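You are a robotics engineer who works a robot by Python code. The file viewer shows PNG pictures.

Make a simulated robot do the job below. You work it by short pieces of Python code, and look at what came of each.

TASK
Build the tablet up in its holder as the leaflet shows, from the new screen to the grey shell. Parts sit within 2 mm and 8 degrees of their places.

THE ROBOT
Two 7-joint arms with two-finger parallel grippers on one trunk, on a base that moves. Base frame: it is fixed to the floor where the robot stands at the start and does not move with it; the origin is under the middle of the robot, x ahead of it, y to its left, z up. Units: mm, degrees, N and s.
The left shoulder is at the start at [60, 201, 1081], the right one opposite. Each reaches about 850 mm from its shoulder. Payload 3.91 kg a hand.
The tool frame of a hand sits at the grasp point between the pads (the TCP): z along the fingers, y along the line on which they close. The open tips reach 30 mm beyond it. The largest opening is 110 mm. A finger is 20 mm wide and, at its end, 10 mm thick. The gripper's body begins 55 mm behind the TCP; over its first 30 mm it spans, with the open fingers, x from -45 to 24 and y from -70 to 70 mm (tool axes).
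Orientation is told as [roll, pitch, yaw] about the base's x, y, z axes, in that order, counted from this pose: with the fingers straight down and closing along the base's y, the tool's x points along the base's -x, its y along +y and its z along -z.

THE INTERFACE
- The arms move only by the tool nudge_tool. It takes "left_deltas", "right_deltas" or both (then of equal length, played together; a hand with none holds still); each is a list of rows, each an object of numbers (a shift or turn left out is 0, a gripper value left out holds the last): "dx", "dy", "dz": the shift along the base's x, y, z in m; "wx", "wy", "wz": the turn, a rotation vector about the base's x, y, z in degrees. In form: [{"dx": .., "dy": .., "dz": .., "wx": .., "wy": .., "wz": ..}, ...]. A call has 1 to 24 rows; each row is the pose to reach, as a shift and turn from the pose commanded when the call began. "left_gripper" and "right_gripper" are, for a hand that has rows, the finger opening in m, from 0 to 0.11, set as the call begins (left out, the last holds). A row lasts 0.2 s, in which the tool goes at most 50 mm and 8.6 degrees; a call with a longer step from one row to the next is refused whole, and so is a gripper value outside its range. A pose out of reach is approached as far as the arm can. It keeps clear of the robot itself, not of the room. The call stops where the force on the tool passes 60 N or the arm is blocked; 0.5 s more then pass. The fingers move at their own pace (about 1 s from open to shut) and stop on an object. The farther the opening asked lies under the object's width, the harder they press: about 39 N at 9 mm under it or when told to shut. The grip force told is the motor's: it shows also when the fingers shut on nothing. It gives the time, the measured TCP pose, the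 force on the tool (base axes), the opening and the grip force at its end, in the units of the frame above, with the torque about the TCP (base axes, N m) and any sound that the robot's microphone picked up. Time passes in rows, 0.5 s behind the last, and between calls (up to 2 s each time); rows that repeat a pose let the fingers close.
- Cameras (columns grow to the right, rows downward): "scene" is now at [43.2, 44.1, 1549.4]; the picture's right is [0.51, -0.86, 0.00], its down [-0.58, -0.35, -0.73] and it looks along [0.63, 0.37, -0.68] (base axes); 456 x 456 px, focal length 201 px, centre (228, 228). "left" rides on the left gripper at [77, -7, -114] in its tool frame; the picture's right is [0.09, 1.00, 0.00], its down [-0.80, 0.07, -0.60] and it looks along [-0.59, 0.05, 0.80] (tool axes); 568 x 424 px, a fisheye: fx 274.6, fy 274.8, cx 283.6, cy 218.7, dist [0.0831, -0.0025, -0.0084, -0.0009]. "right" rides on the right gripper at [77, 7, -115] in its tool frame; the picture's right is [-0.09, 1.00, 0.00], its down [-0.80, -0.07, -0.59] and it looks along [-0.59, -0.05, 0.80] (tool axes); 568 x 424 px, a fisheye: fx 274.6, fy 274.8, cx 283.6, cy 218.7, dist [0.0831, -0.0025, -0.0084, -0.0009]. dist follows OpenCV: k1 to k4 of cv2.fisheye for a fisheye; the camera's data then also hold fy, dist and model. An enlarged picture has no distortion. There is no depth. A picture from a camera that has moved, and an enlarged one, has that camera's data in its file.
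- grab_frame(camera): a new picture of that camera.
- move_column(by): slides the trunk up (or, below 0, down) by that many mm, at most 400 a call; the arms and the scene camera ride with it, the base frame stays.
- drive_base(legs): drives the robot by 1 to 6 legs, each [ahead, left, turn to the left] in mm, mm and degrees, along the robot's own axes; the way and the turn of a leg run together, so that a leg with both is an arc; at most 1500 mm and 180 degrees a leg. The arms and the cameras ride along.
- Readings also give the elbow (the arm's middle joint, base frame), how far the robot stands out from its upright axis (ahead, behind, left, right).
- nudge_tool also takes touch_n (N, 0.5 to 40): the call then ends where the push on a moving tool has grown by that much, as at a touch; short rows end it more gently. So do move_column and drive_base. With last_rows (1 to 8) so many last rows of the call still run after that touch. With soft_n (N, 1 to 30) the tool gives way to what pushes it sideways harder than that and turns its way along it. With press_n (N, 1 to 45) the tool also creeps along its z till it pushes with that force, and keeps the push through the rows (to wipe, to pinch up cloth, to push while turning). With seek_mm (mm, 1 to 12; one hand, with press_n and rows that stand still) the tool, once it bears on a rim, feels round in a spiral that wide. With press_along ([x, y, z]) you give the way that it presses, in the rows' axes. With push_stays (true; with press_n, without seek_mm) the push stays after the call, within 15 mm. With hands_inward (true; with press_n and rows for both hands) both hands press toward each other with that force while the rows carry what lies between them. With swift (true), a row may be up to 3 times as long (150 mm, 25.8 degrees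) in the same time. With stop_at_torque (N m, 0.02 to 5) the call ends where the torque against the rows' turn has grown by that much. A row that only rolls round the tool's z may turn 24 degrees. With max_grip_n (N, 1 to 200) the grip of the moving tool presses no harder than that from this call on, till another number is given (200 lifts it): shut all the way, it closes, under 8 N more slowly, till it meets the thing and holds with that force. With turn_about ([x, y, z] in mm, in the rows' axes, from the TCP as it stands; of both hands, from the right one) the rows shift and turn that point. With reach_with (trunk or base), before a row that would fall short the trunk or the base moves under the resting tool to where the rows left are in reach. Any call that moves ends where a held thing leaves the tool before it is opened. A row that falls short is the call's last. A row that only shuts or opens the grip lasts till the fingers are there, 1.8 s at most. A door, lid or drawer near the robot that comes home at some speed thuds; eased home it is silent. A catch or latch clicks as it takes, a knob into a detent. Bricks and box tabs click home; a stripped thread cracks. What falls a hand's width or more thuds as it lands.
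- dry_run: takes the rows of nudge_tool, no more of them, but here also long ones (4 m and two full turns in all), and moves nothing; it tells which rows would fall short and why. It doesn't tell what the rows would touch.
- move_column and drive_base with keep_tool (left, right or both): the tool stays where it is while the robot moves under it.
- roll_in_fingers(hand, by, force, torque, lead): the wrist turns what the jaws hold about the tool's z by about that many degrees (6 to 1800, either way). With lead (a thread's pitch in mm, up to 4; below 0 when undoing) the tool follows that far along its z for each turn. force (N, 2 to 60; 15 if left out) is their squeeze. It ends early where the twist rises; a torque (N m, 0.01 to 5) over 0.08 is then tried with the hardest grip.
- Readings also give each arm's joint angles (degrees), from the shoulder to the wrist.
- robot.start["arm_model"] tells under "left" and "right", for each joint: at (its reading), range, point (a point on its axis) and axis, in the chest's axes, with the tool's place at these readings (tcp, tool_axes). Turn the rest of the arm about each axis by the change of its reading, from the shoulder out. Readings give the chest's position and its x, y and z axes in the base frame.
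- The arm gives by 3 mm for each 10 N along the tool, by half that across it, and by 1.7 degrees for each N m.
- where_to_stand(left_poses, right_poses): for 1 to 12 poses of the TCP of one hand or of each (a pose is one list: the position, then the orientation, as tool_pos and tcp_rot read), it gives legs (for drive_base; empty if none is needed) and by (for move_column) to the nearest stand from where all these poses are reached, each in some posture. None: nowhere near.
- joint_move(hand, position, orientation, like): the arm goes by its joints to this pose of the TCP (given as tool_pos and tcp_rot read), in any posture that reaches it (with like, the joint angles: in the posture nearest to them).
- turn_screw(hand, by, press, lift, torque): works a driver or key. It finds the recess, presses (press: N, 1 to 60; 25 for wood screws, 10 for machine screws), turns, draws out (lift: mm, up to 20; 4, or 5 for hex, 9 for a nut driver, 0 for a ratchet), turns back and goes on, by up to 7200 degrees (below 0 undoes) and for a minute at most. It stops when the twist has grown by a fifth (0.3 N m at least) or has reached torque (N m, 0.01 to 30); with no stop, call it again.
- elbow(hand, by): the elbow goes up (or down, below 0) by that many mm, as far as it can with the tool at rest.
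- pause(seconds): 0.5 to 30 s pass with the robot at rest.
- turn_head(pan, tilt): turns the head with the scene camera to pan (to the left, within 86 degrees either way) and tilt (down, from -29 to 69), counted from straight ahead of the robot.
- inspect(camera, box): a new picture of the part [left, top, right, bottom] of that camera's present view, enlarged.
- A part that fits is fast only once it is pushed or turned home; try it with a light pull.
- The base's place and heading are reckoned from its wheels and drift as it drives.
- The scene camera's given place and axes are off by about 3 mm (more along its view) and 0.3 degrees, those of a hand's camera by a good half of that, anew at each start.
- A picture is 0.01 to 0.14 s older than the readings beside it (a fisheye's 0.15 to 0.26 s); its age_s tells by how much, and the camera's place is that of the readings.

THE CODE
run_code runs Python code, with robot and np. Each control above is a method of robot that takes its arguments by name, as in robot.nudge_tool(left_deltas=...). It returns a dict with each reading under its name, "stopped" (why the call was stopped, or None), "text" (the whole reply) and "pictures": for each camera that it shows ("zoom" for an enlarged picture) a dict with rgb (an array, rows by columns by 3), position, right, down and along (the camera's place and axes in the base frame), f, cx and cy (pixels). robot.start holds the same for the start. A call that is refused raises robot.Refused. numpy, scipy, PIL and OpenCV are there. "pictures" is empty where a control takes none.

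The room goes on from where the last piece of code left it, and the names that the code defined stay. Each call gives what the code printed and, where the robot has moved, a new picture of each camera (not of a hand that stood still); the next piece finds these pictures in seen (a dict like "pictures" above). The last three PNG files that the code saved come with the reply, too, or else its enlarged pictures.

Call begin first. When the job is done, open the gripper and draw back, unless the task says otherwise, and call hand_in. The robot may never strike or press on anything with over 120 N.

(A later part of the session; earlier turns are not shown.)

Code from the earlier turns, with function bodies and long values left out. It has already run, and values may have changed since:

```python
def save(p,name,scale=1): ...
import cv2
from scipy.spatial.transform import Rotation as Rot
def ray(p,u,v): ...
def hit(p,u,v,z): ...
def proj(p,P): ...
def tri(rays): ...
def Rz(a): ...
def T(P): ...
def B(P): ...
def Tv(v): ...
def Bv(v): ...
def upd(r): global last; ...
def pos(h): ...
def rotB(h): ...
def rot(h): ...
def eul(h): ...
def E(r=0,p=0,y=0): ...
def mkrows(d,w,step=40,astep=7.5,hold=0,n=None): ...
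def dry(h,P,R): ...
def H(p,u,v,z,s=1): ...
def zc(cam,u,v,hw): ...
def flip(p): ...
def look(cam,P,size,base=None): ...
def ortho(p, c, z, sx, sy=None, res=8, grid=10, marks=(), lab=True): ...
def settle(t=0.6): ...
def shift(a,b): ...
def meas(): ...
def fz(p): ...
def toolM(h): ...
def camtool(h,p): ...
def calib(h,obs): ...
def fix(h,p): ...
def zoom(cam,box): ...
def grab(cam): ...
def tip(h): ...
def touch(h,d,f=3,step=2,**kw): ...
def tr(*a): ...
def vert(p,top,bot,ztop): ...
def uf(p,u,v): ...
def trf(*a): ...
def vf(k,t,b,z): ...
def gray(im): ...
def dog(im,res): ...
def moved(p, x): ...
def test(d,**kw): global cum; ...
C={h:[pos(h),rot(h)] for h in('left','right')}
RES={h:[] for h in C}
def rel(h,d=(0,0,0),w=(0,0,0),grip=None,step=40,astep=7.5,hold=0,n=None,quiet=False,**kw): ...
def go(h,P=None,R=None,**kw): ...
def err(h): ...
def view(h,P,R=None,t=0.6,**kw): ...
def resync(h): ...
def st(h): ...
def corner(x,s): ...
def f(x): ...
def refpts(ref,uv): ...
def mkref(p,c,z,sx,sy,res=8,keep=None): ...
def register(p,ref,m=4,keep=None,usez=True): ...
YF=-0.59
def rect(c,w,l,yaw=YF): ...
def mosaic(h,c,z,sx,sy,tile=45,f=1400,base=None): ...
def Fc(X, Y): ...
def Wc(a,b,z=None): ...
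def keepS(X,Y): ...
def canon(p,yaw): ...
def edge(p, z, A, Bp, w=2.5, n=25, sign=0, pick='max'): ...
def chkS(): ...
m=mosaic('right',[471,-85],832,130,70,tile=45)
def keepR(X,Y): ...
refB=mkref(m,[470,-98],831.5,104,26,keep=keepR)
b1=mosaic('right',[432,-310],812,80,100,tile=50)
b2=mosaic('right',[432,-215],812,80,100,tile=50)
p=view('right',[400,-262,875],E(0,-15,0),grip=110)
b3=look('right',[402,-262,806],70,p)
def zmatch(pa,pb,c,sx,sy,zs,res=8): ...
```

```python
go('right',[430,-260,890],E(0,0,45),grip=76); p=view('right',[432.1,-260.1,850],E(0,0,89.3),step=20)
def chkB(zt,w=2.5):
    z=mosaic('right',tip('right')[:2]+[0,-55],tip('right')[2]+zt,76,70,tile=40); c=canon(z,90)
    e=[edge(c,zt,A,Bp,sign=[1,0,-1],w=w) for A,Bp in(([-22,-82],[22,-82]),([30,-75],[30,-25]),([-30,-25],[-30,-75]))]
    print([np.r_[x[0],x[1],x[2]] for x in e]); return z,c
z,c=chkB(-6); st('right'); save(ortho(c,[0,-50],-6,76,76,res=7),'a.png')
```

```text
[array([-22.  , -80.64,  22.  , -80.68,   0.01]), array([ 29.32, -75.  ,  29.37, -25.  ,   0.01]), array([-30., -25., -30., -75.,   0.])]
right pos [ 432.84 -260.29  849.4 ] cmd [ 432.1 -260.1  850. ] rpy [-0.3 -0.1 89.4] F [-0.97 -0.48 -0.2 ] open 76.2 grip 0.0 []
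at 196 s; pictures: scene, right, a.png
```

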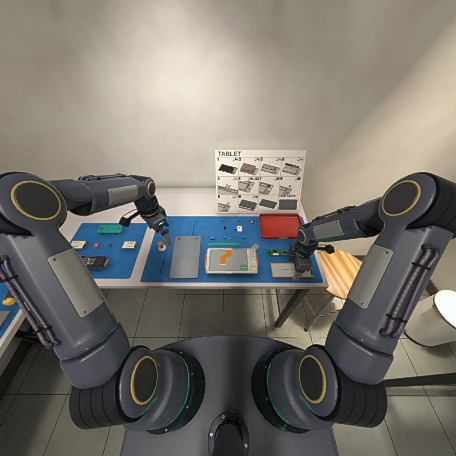

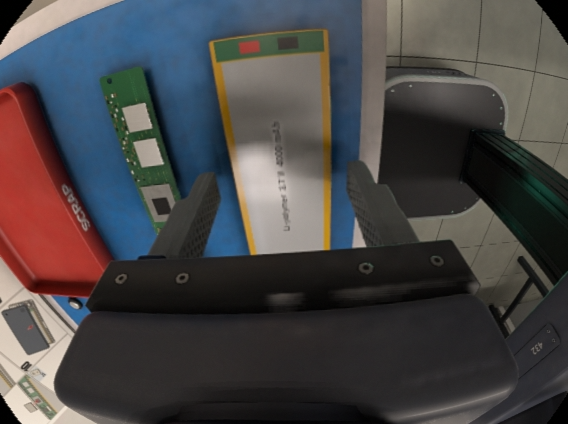

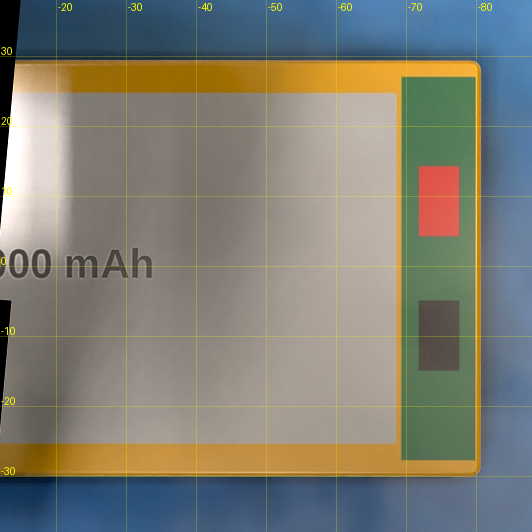

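```python
rel('right',[-0.3,1.2,0]); r=touch('right',[0,0,-10.2],f=2.5,step=2)
r=rel('right',grip=45,hold=6,max_grip_n=15); settle(); st('right')
z,c=chkB(3.5)
r=rel('right',[0,0,12],step=3); settle(); st('right')
z,c=chkB(3.5); save(ortho(c,[0,-45],3.5,76,90,res=7),'a.png')
```

```text
right pos [ 431.03 -259.83  840.4 ] cmd [ 431.8 -258.9  839.8] rpy [-0.1  0.  89.3] F [ 0.75 -0.9   2.1 ] open 59.6 grip 12.8 []
[array([-22.  , -81.25,  22.  , -81.31,   0.01]), array([ 29.6 , -75.  ,  29.61, -25.  ,   0.  ]), array([-29.62, -25.  , -29.69, -75.  ,   0.01])]
right pos [ 431.48 -259.05  851.  ] cmd [ 431.8 -258.9  851.8] rpy [-0.1  0.  89.3] F [-0.28 -0.88 -0.4 ] open 59.6 grip 13.1 []
[array([-22.  , -81.27,  22.  , -81.31,   0.01]), array([ 29.59, -75.  ,  29.61, -25.  ,   0.  ]), array([-29.63, -25.  , -29.71, -75.  ,   0.01])]
at 203 s; pictures: scene, right, a.png
```

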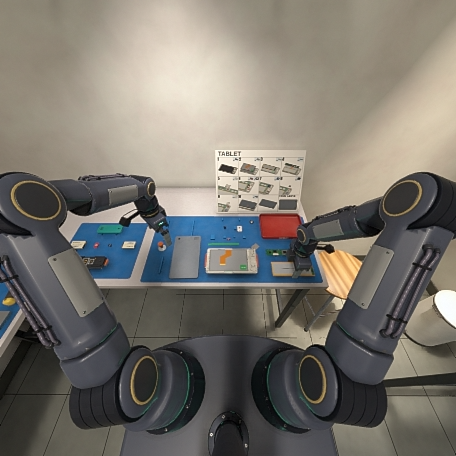

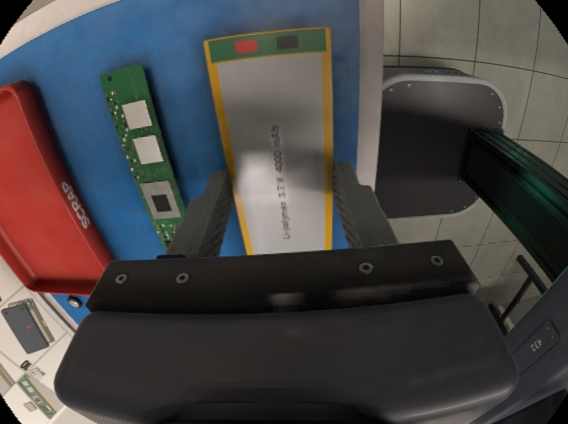

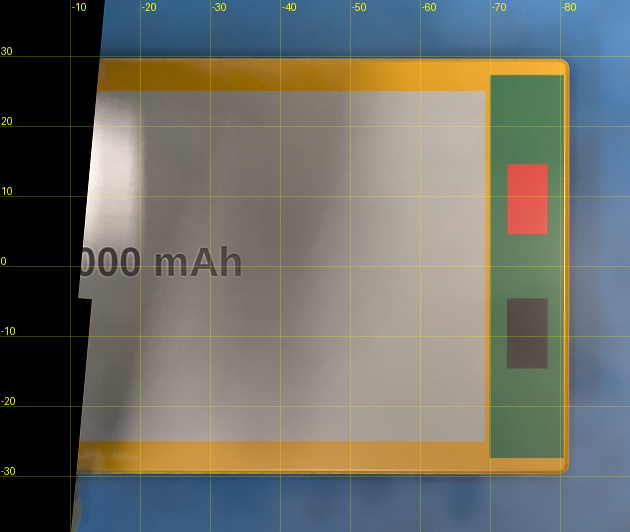

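```python
rel('right',[0,0,35],step=12)
tB=Wc(-17.4,-0.3)
go('right',np.r_[tB,885],E(0,0,90+YF),step=20); p=view('right',np.r_[tB,870],step=8)
def yawof(q): return Rot.from_matrix(q['R']).as_euler('xyz',degrees=True)[2]
def locB(ref=refB):
    z=mosaic('right',[470,-88],833,116,46,tile=46); q=register(z,ref)
    print('tcp',q['tcp'],'F',np.array(Fc(*q['tcp'][:2])),'yaw',round(yawof(q),2),'cc',round(q['cc'],3),'cmd',C['right'][0]); return q
q=locB(); 
save(ortho(q,[455,-82],q['tcp'][2]-27,80,40,res=10,marks=[rect(Wc(-17.4,0),60.8,164.4)]),'a.png')
```

```text
tcp [454.32  -1.24 870.29] F [-16.38  -0.11] yaw 89.33 cc 0.459 cmd [453.3   -1.42 870.  ]
at 209 s; pictures: scene, right, a.png
```

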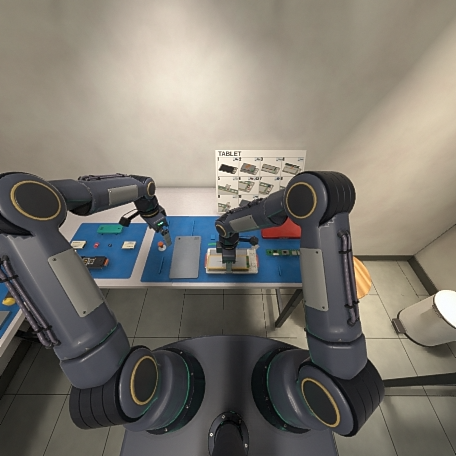

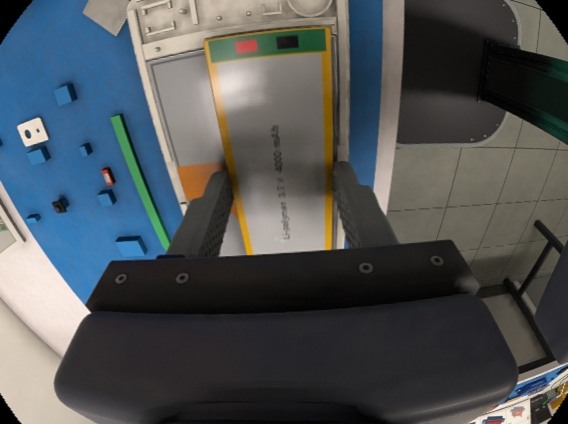

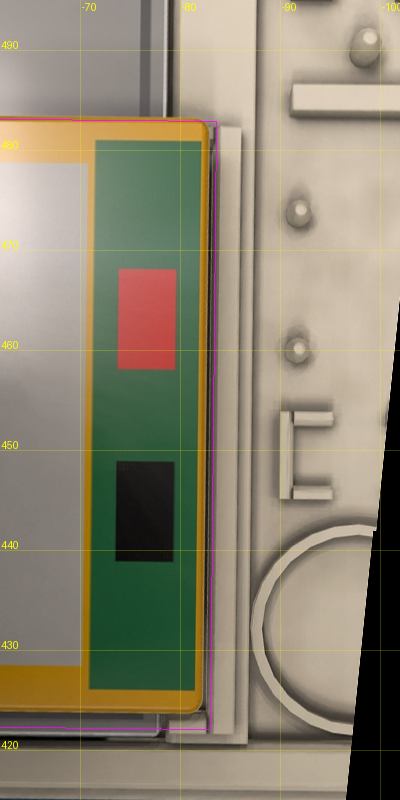

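```python
def valid_keep(p,z,extra=None,margin=4):
    ok=cv2.erode((p['rgb'].max(2)>0).astype(np.uint8),np.ones((int(margin*18)|1,)*2,np.uint8),borderValue=0)
    def k(X,Y):
        uv=np.round(proj(p,B(np.c_[X,Y,np.full(len(X),z)]))).astype(int); ins=(uv[:,0]>=0)&(uv[:,1]>=0)&(uv[:,0]<ok.shape[1])&(uv[:,1]<ok.shape[0])
        o=np.zeros(len(X),bool); o[ins]=ok[uv[ins,1],uv[ins,0]]>0
        return o if extra is None else o&extra(X,Y)
    return k
def locB(ref=refB,extra=None):
    z=mosaic('right',[470,-88],833,116,46,tile=46); q=register(z,ref,keep=valid_keep(z,ref['z'],extra))
    print('tcp',q['tcp'],'F',np.array(Fc(*q['tcp'][:2])),'yaw',round(yawof(q),2),'cc',round(q['cc'],3),'cmd',C['right'][0]); return q
q=locB(); a,b=Fc(*q['tcp'][:2])
rel('right',[-17.4-a,-0.3-b,-3]); settle(); q=locB()
save(ortho(q,[455,-82],q['tcp'][2]-27,80,40,res=10,marks=[rect(Wc(-17.4,0),60.8,164.4)]),'a.png')
```

```text
tcp [454.27  -1.26 870.32] F [-16.43  -0.13] yaw 89.38 cc 0.93 cmd [453.3   -1.42 870.  ]
tcp [453.16  -0.94 867.09] F [-17.55   0.18] yaw 89.36 cc 0.951 cmd [452.33  -1.59 867.  ]
at 211 s; pictures: scene, right, a.png
```

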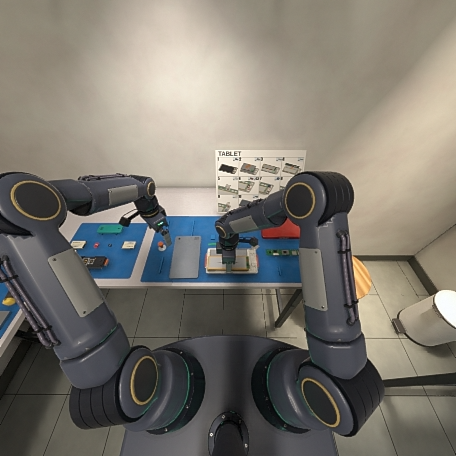

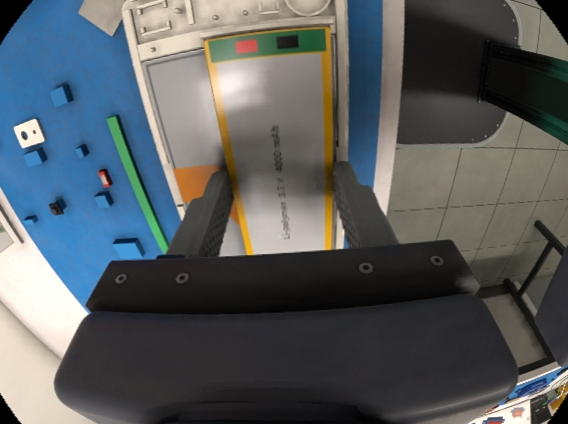

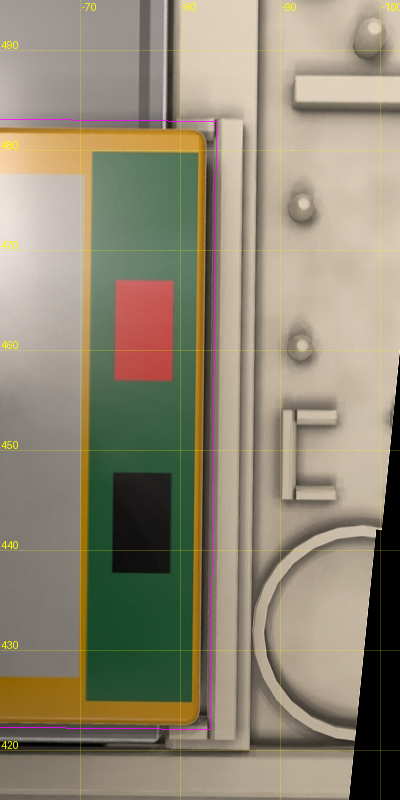

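```python
r=touch('right',[0,-0.4,0],f=3,step=1); r=touch('right',[0,0,-8],f=3,step=0.7); settle(); st('right'); q=locB(); z,c=chkB(3.5)
save(ortho(q,[455,-82],835,80,40,res=10),'a.png')
```

```text
STOPPED stopped in row 11 (right hand): the force on the tool changed by as much as was asked; the commanded pose now lies on the row's line, as far along as the tool got
right pos [452.31  -1.57 862.2 ] cmd [452.33  -1.99 862.2 ] rpy [-0.1  0.1 89.3] F [ 0.82  0.22 -0.9 ] open 59.6 grip 12.5 []
tcp [452.91  -1.53 862.27] F [-17.79  -0.41] yaw 89.39 cc 0.959 cmd [452.33  -1.99 862.2 ]
[array([-22.  , -81.25,  22.  , -81.25,   0.  ]), array([ 29.54, -75.  ,  29.57, -25.  ,   0.01]), array([-29.61, -25.  , -29.66, -75.  ,   0.01])]
at 214 s; pictures: scene, right, a.png
```

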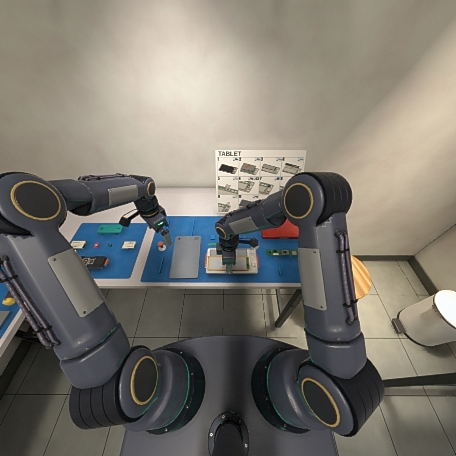

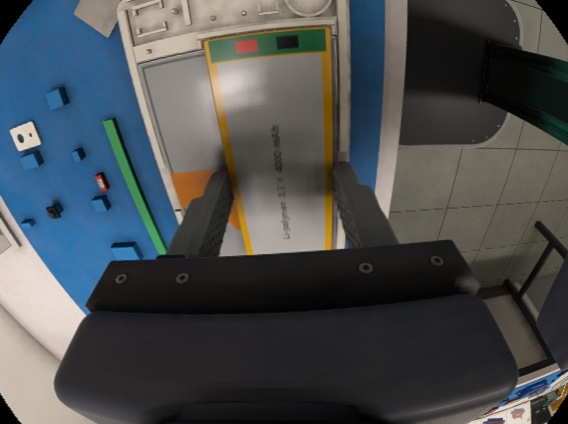

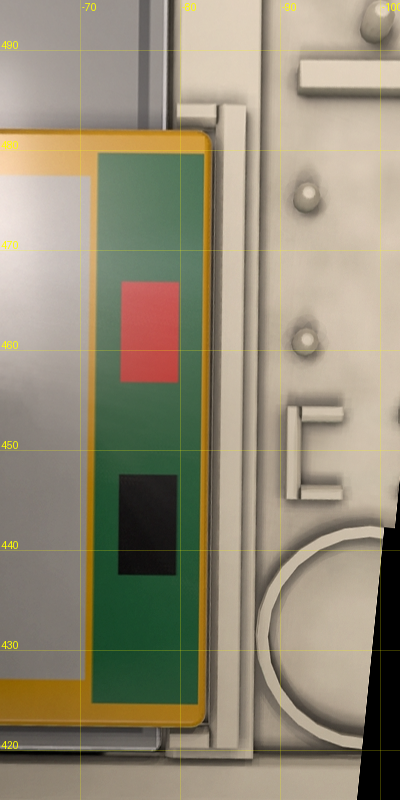

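```python
rel('right',grip=67,hold=3); rel('right',[0,0,12],step=3); rel('right',[0,0,15],grip=110)
p=view('right',[485,130,885]); a1=look('right',[425,78,834],30,p); a2=look('right',[485,78,834],30,p); aL=mosaic('right',[471,75],832,126,30,tile=45)
p=view('right',[470,-85,885],E(0,0,0)); a3=look('right',[425,-80,834],30,p); a4=look('right',[485,-80,834],30,p); a5=look('right',[515,-80,834],30,p)
save(np.vstack([np.hstack([fz(x) for x in(a1,a2)]),np.hstack([fz(x) for x in(a3,a4)])]),'a.png',0.8)
save(ortho(aL,[471,75],833,124,30,res=8),'b.png')
```

```text
at 223 s; pictures: scene, right, a.png, b.png
```

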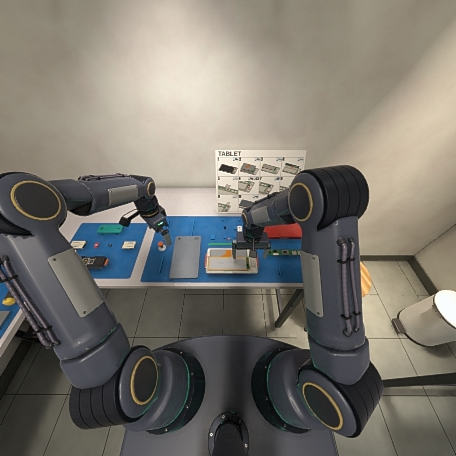

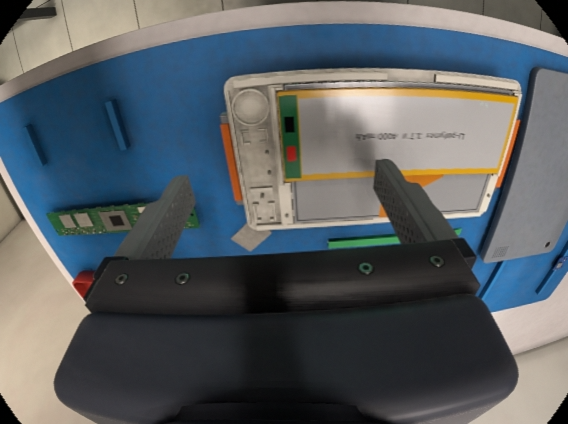

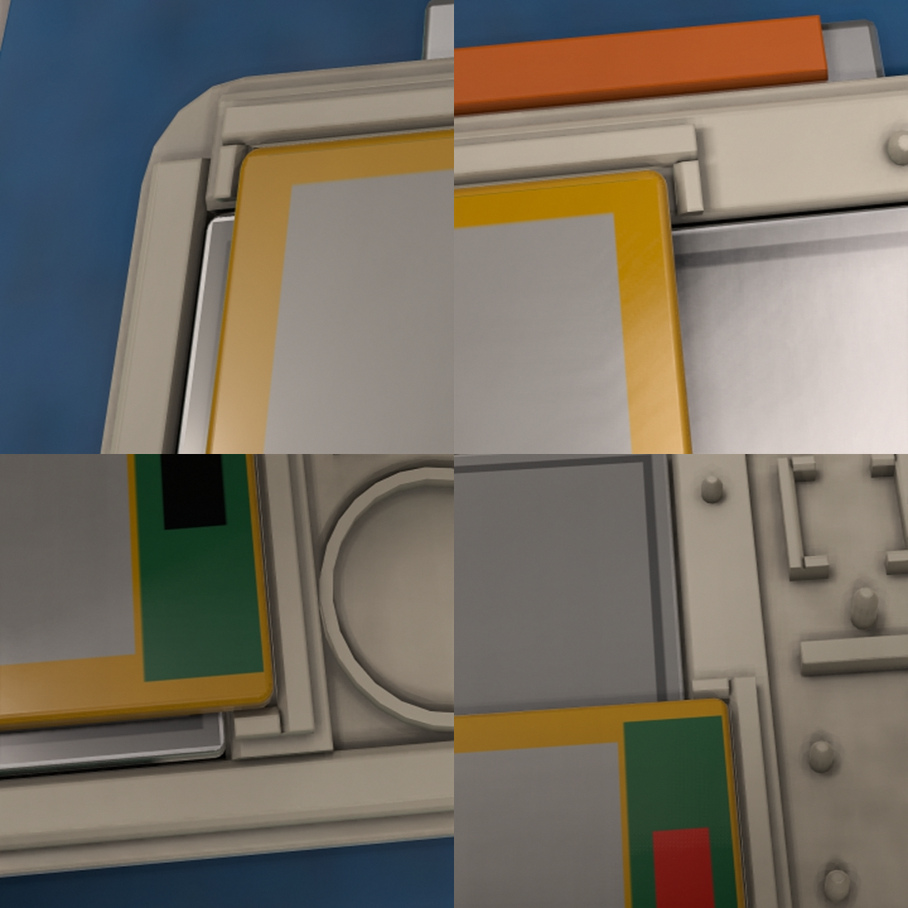

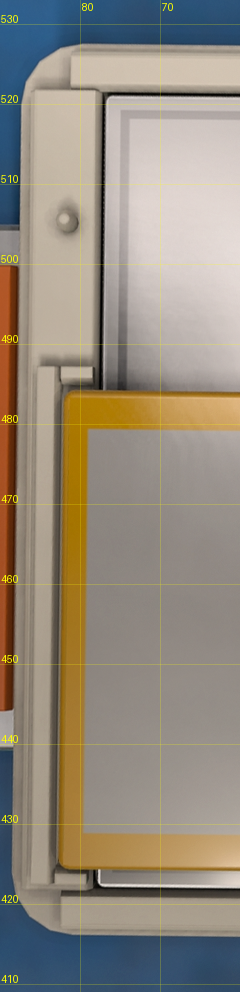

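```python
go('right',[500,-200,900]); p=view('right',[505,-250,868],E(0,-15,0)); m3=mosaic('right',[518,-250],811,40,90,tile=45); m3a=look('right',[503,-250,810],25,p)
go('right',[510,-250,885],E(0,0,45))
p=view('right',[518,-250,862],E(0,0,89.4),grip=50); m1=mosaic('right',[518,-300],811,44,90,tile=45)
p=view('right',[518,-130,880]); m2=mosaic('right',[518,-200],811,44,90,tile=45)
print(zmatch(m1,m3,[518,-275],20,24,[809,811,813])); print(zmatch(m2,m3,[518,-222],20,20,[809,811,813]))
save(np.vstack([ortho(m2,[518,-200],811,40,90,res=12,grid=5),ortho(m1,[518,-300],811,40,90,res=12,grid=5)]),'a.png'); save(fz(m3a),'b.png')
```

```text
[(809, np.float64(3.0), np.float64(-1.25), 0.46), (811, np.float64(1.5), np.float64(-0.12), 0.45), (813, np.float64(-0.12), np.float64(1.0), 0.45)]
[(809, np.float64(1.62), np.float64(0.62), 0.6), (811, np.float64(0.0), np.float64(0.12), 0.61), (813, np.float64(-1.5), np.float64(-0.25), 0.6)]
at 233 s; pictures: scene, right, a.png, b.png
```

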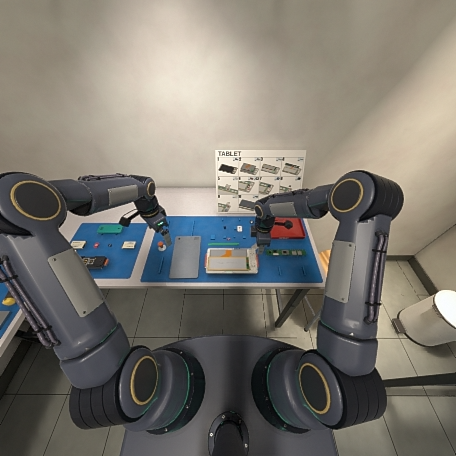

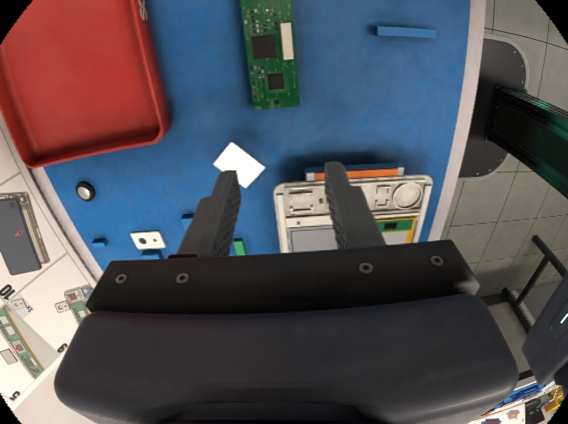

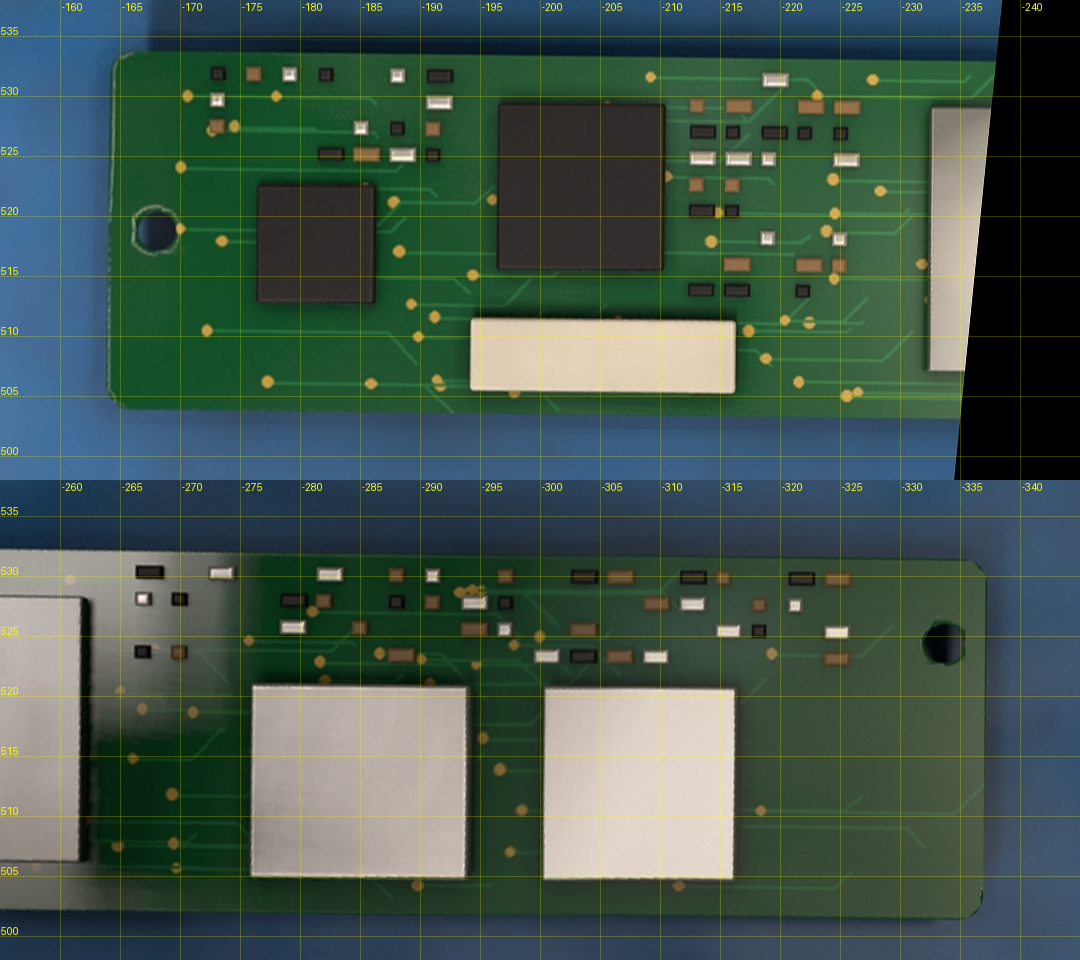

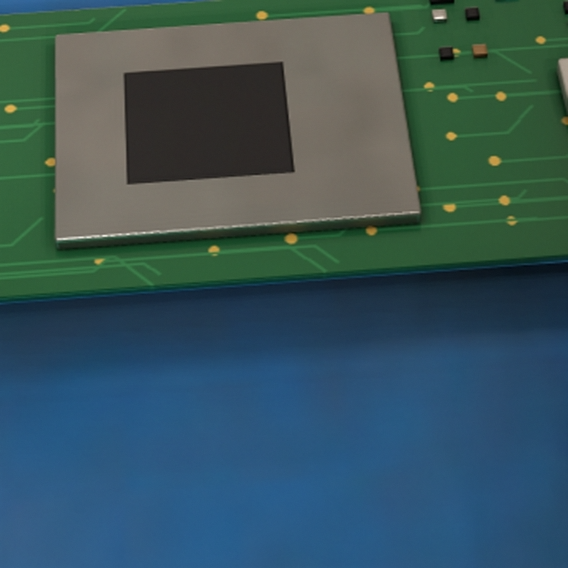

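```python
p=grab('right'); sa=H(p,378,30,809.8); sb=H(p,434,34,809.8); print(sa,sb); sm=(sa+sb)/2
view('right',[sm[0],sm[1],848],grip=0,step=25)
r=touch('right',[0,0,-12],f=2.5,step=0.7); settle(); st('right'); zst=C['right'][0][2]
rel('right',[0,0,14],step=7); rel('right',grip=42,hold=2)
p=view('right',[517.6,-250.6,zst+7],step=20)
def chkM(zt):
    z=mosaic('right',tip('right')[:2]+[0,-48],tip('right')[2]+zt,44,90,tile=45); c=canon(z,90)
    e=[edge(c,zt,A,Bp,sign=[0,1,-1],w=2) for A,Bp in(([-12,-86.5],[12,-86.5]),([15,-82],[15,-30]),([-15,-30],[-15,-82]))]
    print([np.r_[x[0],x[1],x[2]] for x in e]); return z,c
z,c=chkM(-5.8); save(ortho(c,[0,-48],-5.8,44,90,res=10,grid=5),'a.png')
```

```text
[ 452.63 -209.7   809.8 ] [ 414.82 -208.82  809.8 ]
STOPPED stopped in row 12 (right hand): the force on the tool changed by as much as was asked; the commanded pose now lies on the row's line, as far along as the tool got
right pos [ 432.96 -208.29  840.2 ] cmd [ 433.72 -209.26  840.2 ] rpy [-0.1 -0.1 89.4] F [-0.45  0.03  1.3 ] open 0.0 grip 12.1 []
[array([-12.  , -86.35,  12.  , -86.41,   0.01]), array([ 15.13, -82.  ,  15.26, -30.  ,   0.01]), array([-14.69, -30.  , -14.86, -82.  ,   0.01])]
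at 244 s; pictures: scene, right, a.png
```

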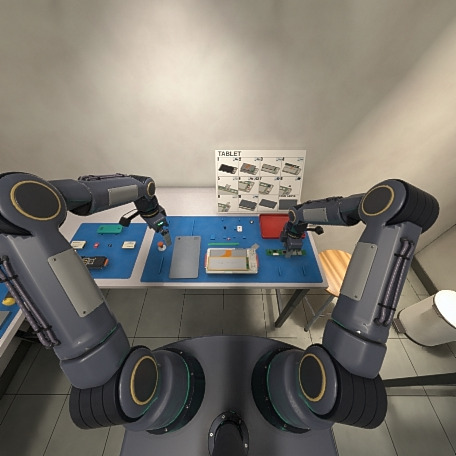

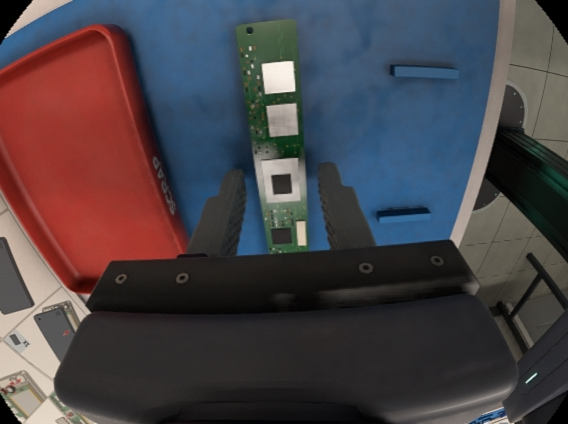

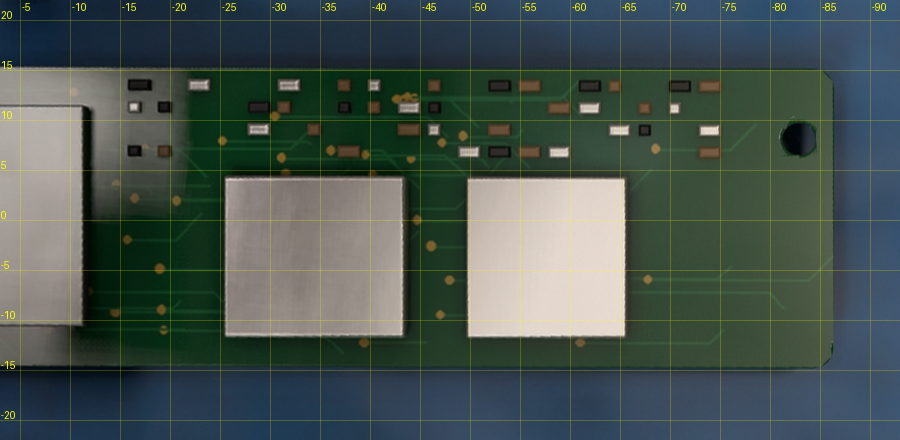

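```python
r=touch('right',[0.2,0,-7.3],f=2.5,step=1.5); settle(); z,c=chkM(1.5)
r=rel('right',grip=15,hold=6,max_grip_n=12); settle(); st('right')
z,c=chkM(1.5)
r=rel('right',[0,0,6],step=1.5); settle(); st('right')
z,c=chkM(1.5); save(ortho(c,[0,-48],1.5,44,90,res=10,grid=5),'a.png')
```

```text
[array([-12.  , -85.94,  12.  , -85.98,   0.01]), array([ 14.44, -82.  ,  14.55, -30.  ,   0.01]), array([-15.25, -30.  , -15.43, -82.  ,   0.02])]
right pos [ 517.53 -251.22  840.  ] cmd [ 517.8 -250.6  839.9] rpy [-0.1 -0.1 89.4] F [ 0.3   0.52 -0.3 ] open 29.3 grip 10.4 []
[array([-12.  , -85.8 ,  12.  , -85.86,   0.01]), array([ 14.84, -82.  ,  14.93, -30.  ,   0.01]), array([-15.  , -30.  , -15.  , -82.  ,   0.05])]
right pos [ 516.97 -251.59  844.9 ] cmd [ 517.8 -250.6  845.9] rpy [-0.1 -0.1 89.4] F [-0.61  0.35 -0.1 ] open 29.3 grip 10.7 []
[array([-12.  , -85.79,  12.  , -85.86,   0.01]), array([ 14.84, -82.  ,  14.94, -30.  ,   0.01]), array([-15.  , -30.  , -15.  , -82.  ,   0.05])]
at 251 s; pictures: scene, right, a.png
```

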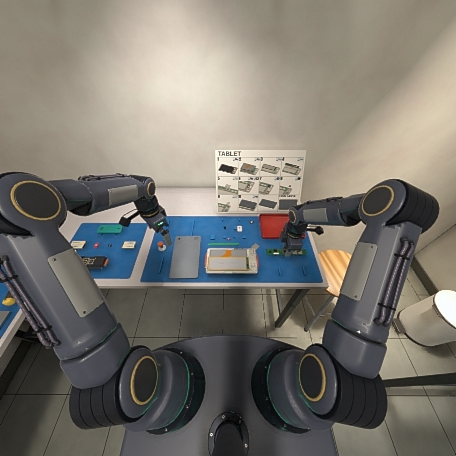

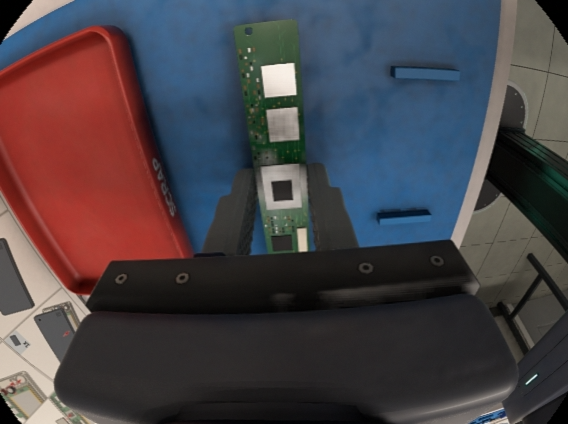

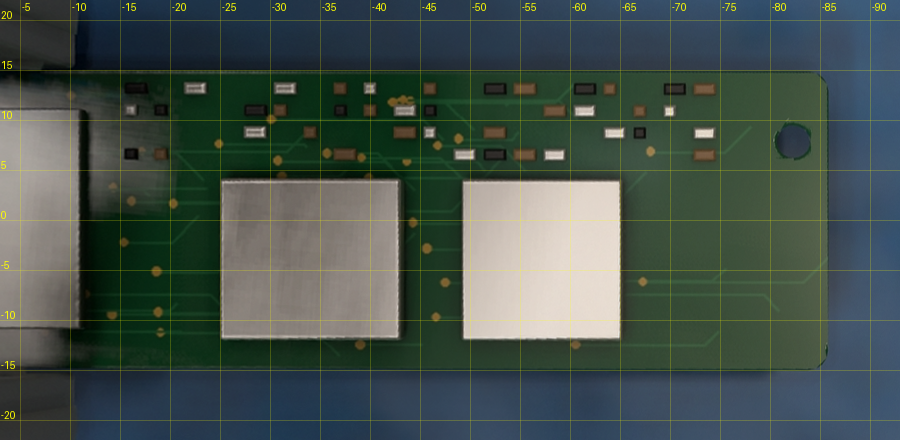

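```python
rel('right',[0,0,40],step=12)
tM=Wc(33.1,-0.1)
go('right',np.r_[tM,885],E(0,0,90+YF-0.15),step=20); p=view('right',np.r_[tM,869],step=8)
q=locB(extra=lambda X,Y:(Fc(X,Y)[0]<15)|(Fc(X,Y)[1]<-91))
go('left',[505,260,930],E(0,0,90)); p=view('left',[498,175,885],step=20); st('left')
print(T(p['position']))
def pinviews(zz):
    a=look('left',[505,80,836],24); b=look('right',[510.6,-84,836],20)
    save(np.hstack([ortho(a,[505,80],zz,20,20,res=25,grid=2),ortho(b,[510.6,-84],zz,20,20,res=25,grid=2)]),'a.png'); return a,b
a,b=pinviews(840)
```

```text
tcp [503.88  -1.47 869.92] F [33.18  0.18] yaw 89.43 cc 0.873 cmd [503.8   -1.74 869.  ]
left pos [496.75 175.2  885.5 ] cmd [498. 175. 885.] rpy [ 0.1 -0.1 89.9] F [ 0.11  0.4  -0.6 ] open 108.3 grip 0.1 []
[ 504.13   97.6  1002.  ]
at 263 s; pictures: scene, right, left, a.png
```

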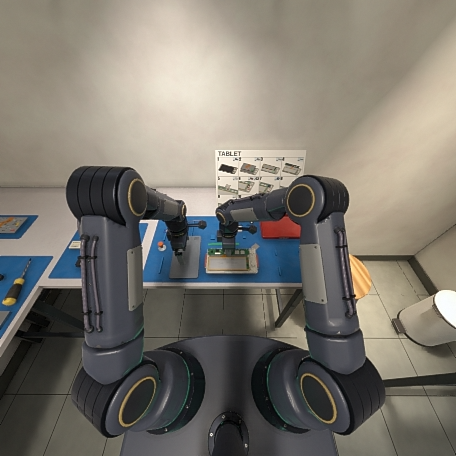

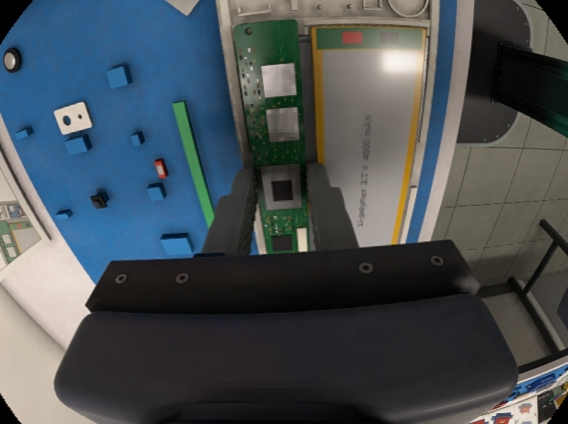

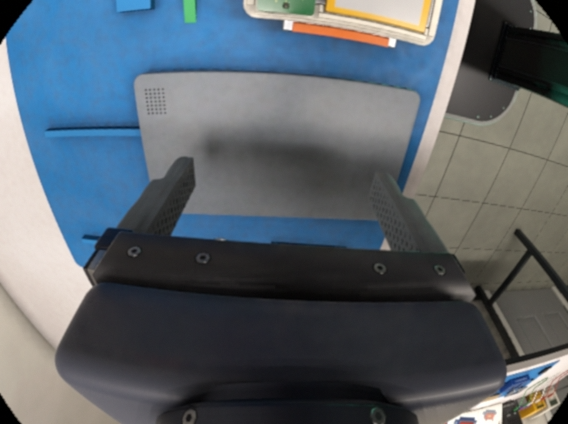

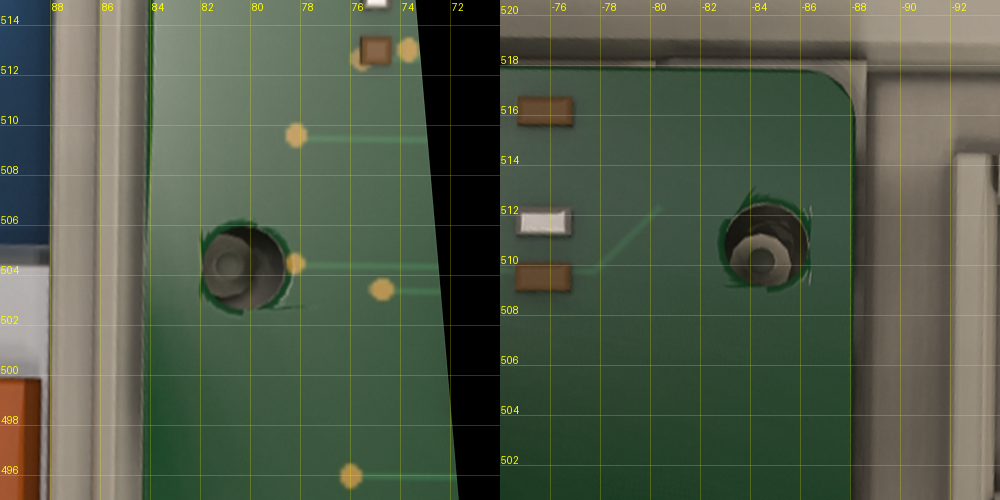

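```python
r=touch('right',[0,0.15,-8],f=2.5,step=0.6); settle(); st('right'); q=locB(extra=lambda X,Y:(Fc(X,Y)[0]<15)|(Fc(X,Y)[1]<-91))
a,b=pinviews(837)
```

```text
STOPPED stopped in row 10 (right hand): the force on the tool changed by as much as was asked; the commanded pose now lies on the row's line, as far along as the tool got
right pos [505.13  -2.5  865.4 ] cmd [503.8   -1.68 865.52] rpy [-0.1  0.  89.4] F [ 0.81 -0.    0.  ] open 29.3 grip 10.8 []
tcp [504.03  -1.8  866.16] F [33.34 -0.16] yaw 89.42 cc 0.85 cmd [503.8   -1.68 865.52]
at 266 s; pictures: scene, right, a.png
```

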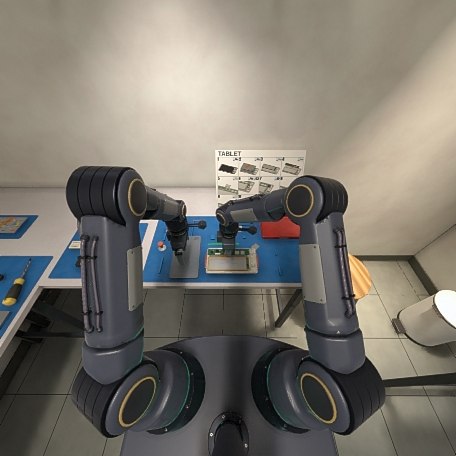

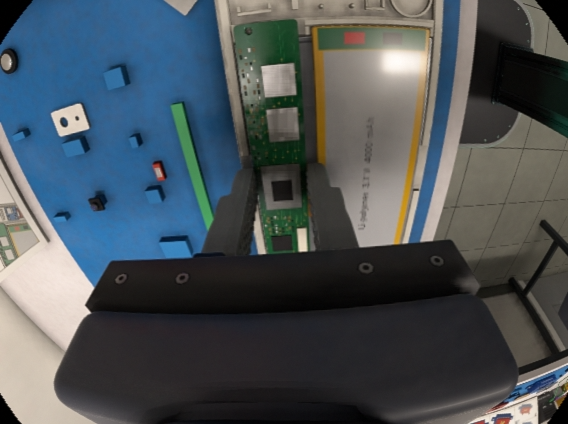

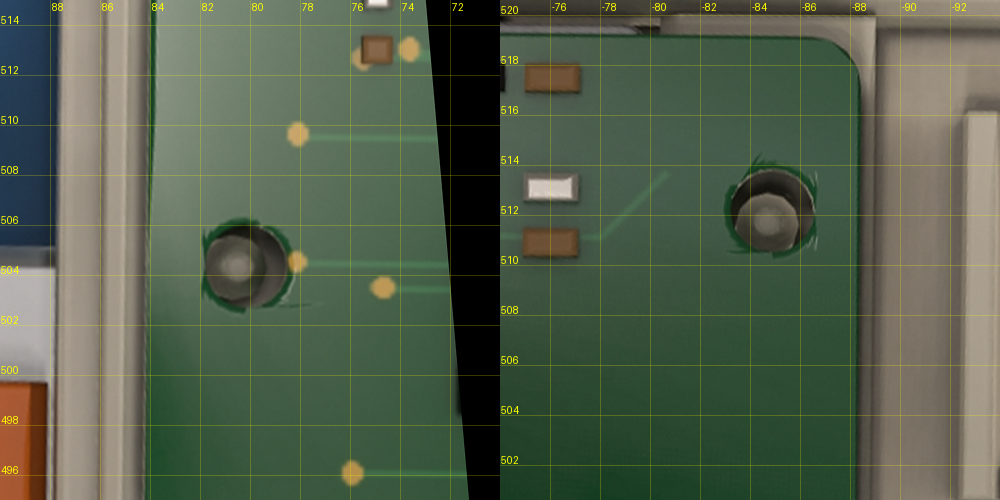

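```python
rel('right',grip=34,hold=3); settle(); st('right'); rel('right',[0,0,10],step=3); settle()
a,b=pinviews(833.2)
p=view('right',[500,-40,885],grip=110); o1=look('right',[510,-84,834],25,p)
p=view('left',[470,165,880]); o2=look('left',[505,80,834],25,p)
save(np.hstack([o1['rgb'],cv2.resize(o2['rgb'],(568,568))]),'b.png',0.8)
```

```text
right pos [505.02  -2.09 865.1 ] cmd [503.8   -1.68 865.52] rpy [ 0.   0.  89.4] F [-0.47  0.39  0.1 ] open 34.6 grip 0.1 []
at 273 s; pictures: scene, right, left, a.png, b.png
```

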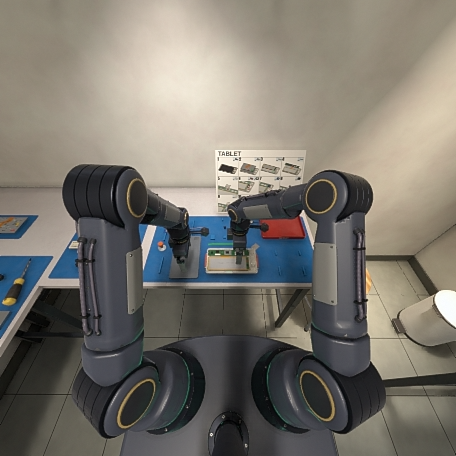

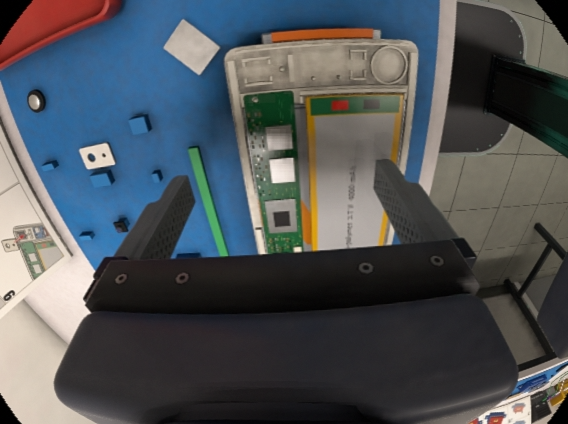

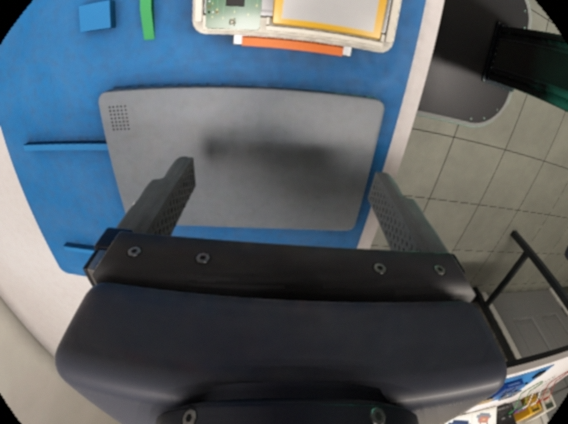

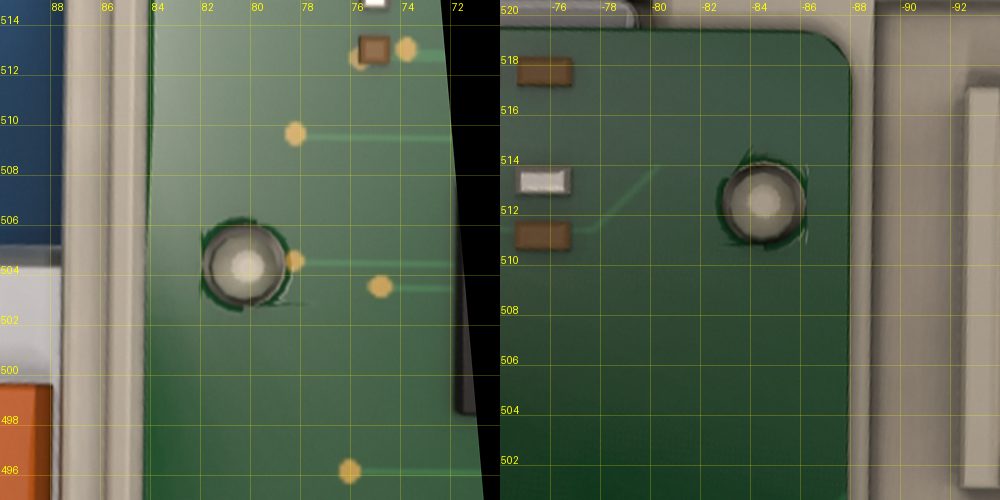

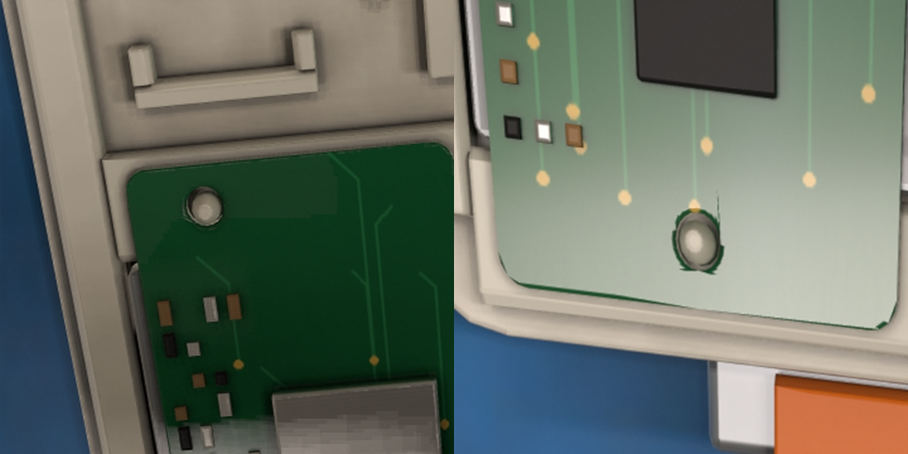

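```python
go('left',[490,200,930]); go('left',[470,330,980],E(0,0,30))
go('right',[500,-10,890],E(0,0,45)); p=view('right',[504,2,872],E(0,0,YF),grip=60)
mC=mosaic('right',[500,2],834,50,80,tile=45)
p=view('right',[575,2,872]); mCt=look('right',[504,2,834],45,p)
p=view('right',[575,-130,880]); p=view('right',[551,-126,868],E(0,0,-47.6),grip=40); sh=look('right',[551,-126,804],50,p)
save(np.hstack([ortho(mC,[504,2],834.6,40,44,res=14,grid=5),ortho(mCt,[504,2],834.6,40,44,res=14,grid=5)]),'a.png')
save(np.hstack([ortho(canon(sh,0),[0,0],804-(sh['tcp'][2]-30),44,44,res=13,grid=5),cv2.resize(fz(sh),(572,572))]),'b.png'); print(T(mC['position']),T(mCt['position']),sh['tcp'])
```

```text
[428.14  10.27 984.94] [499.9   10.93 983.09] [ 551.57 -126.65  866.7 ]
at 288 s; pictures: scene, right, left, a.png, b.png
```

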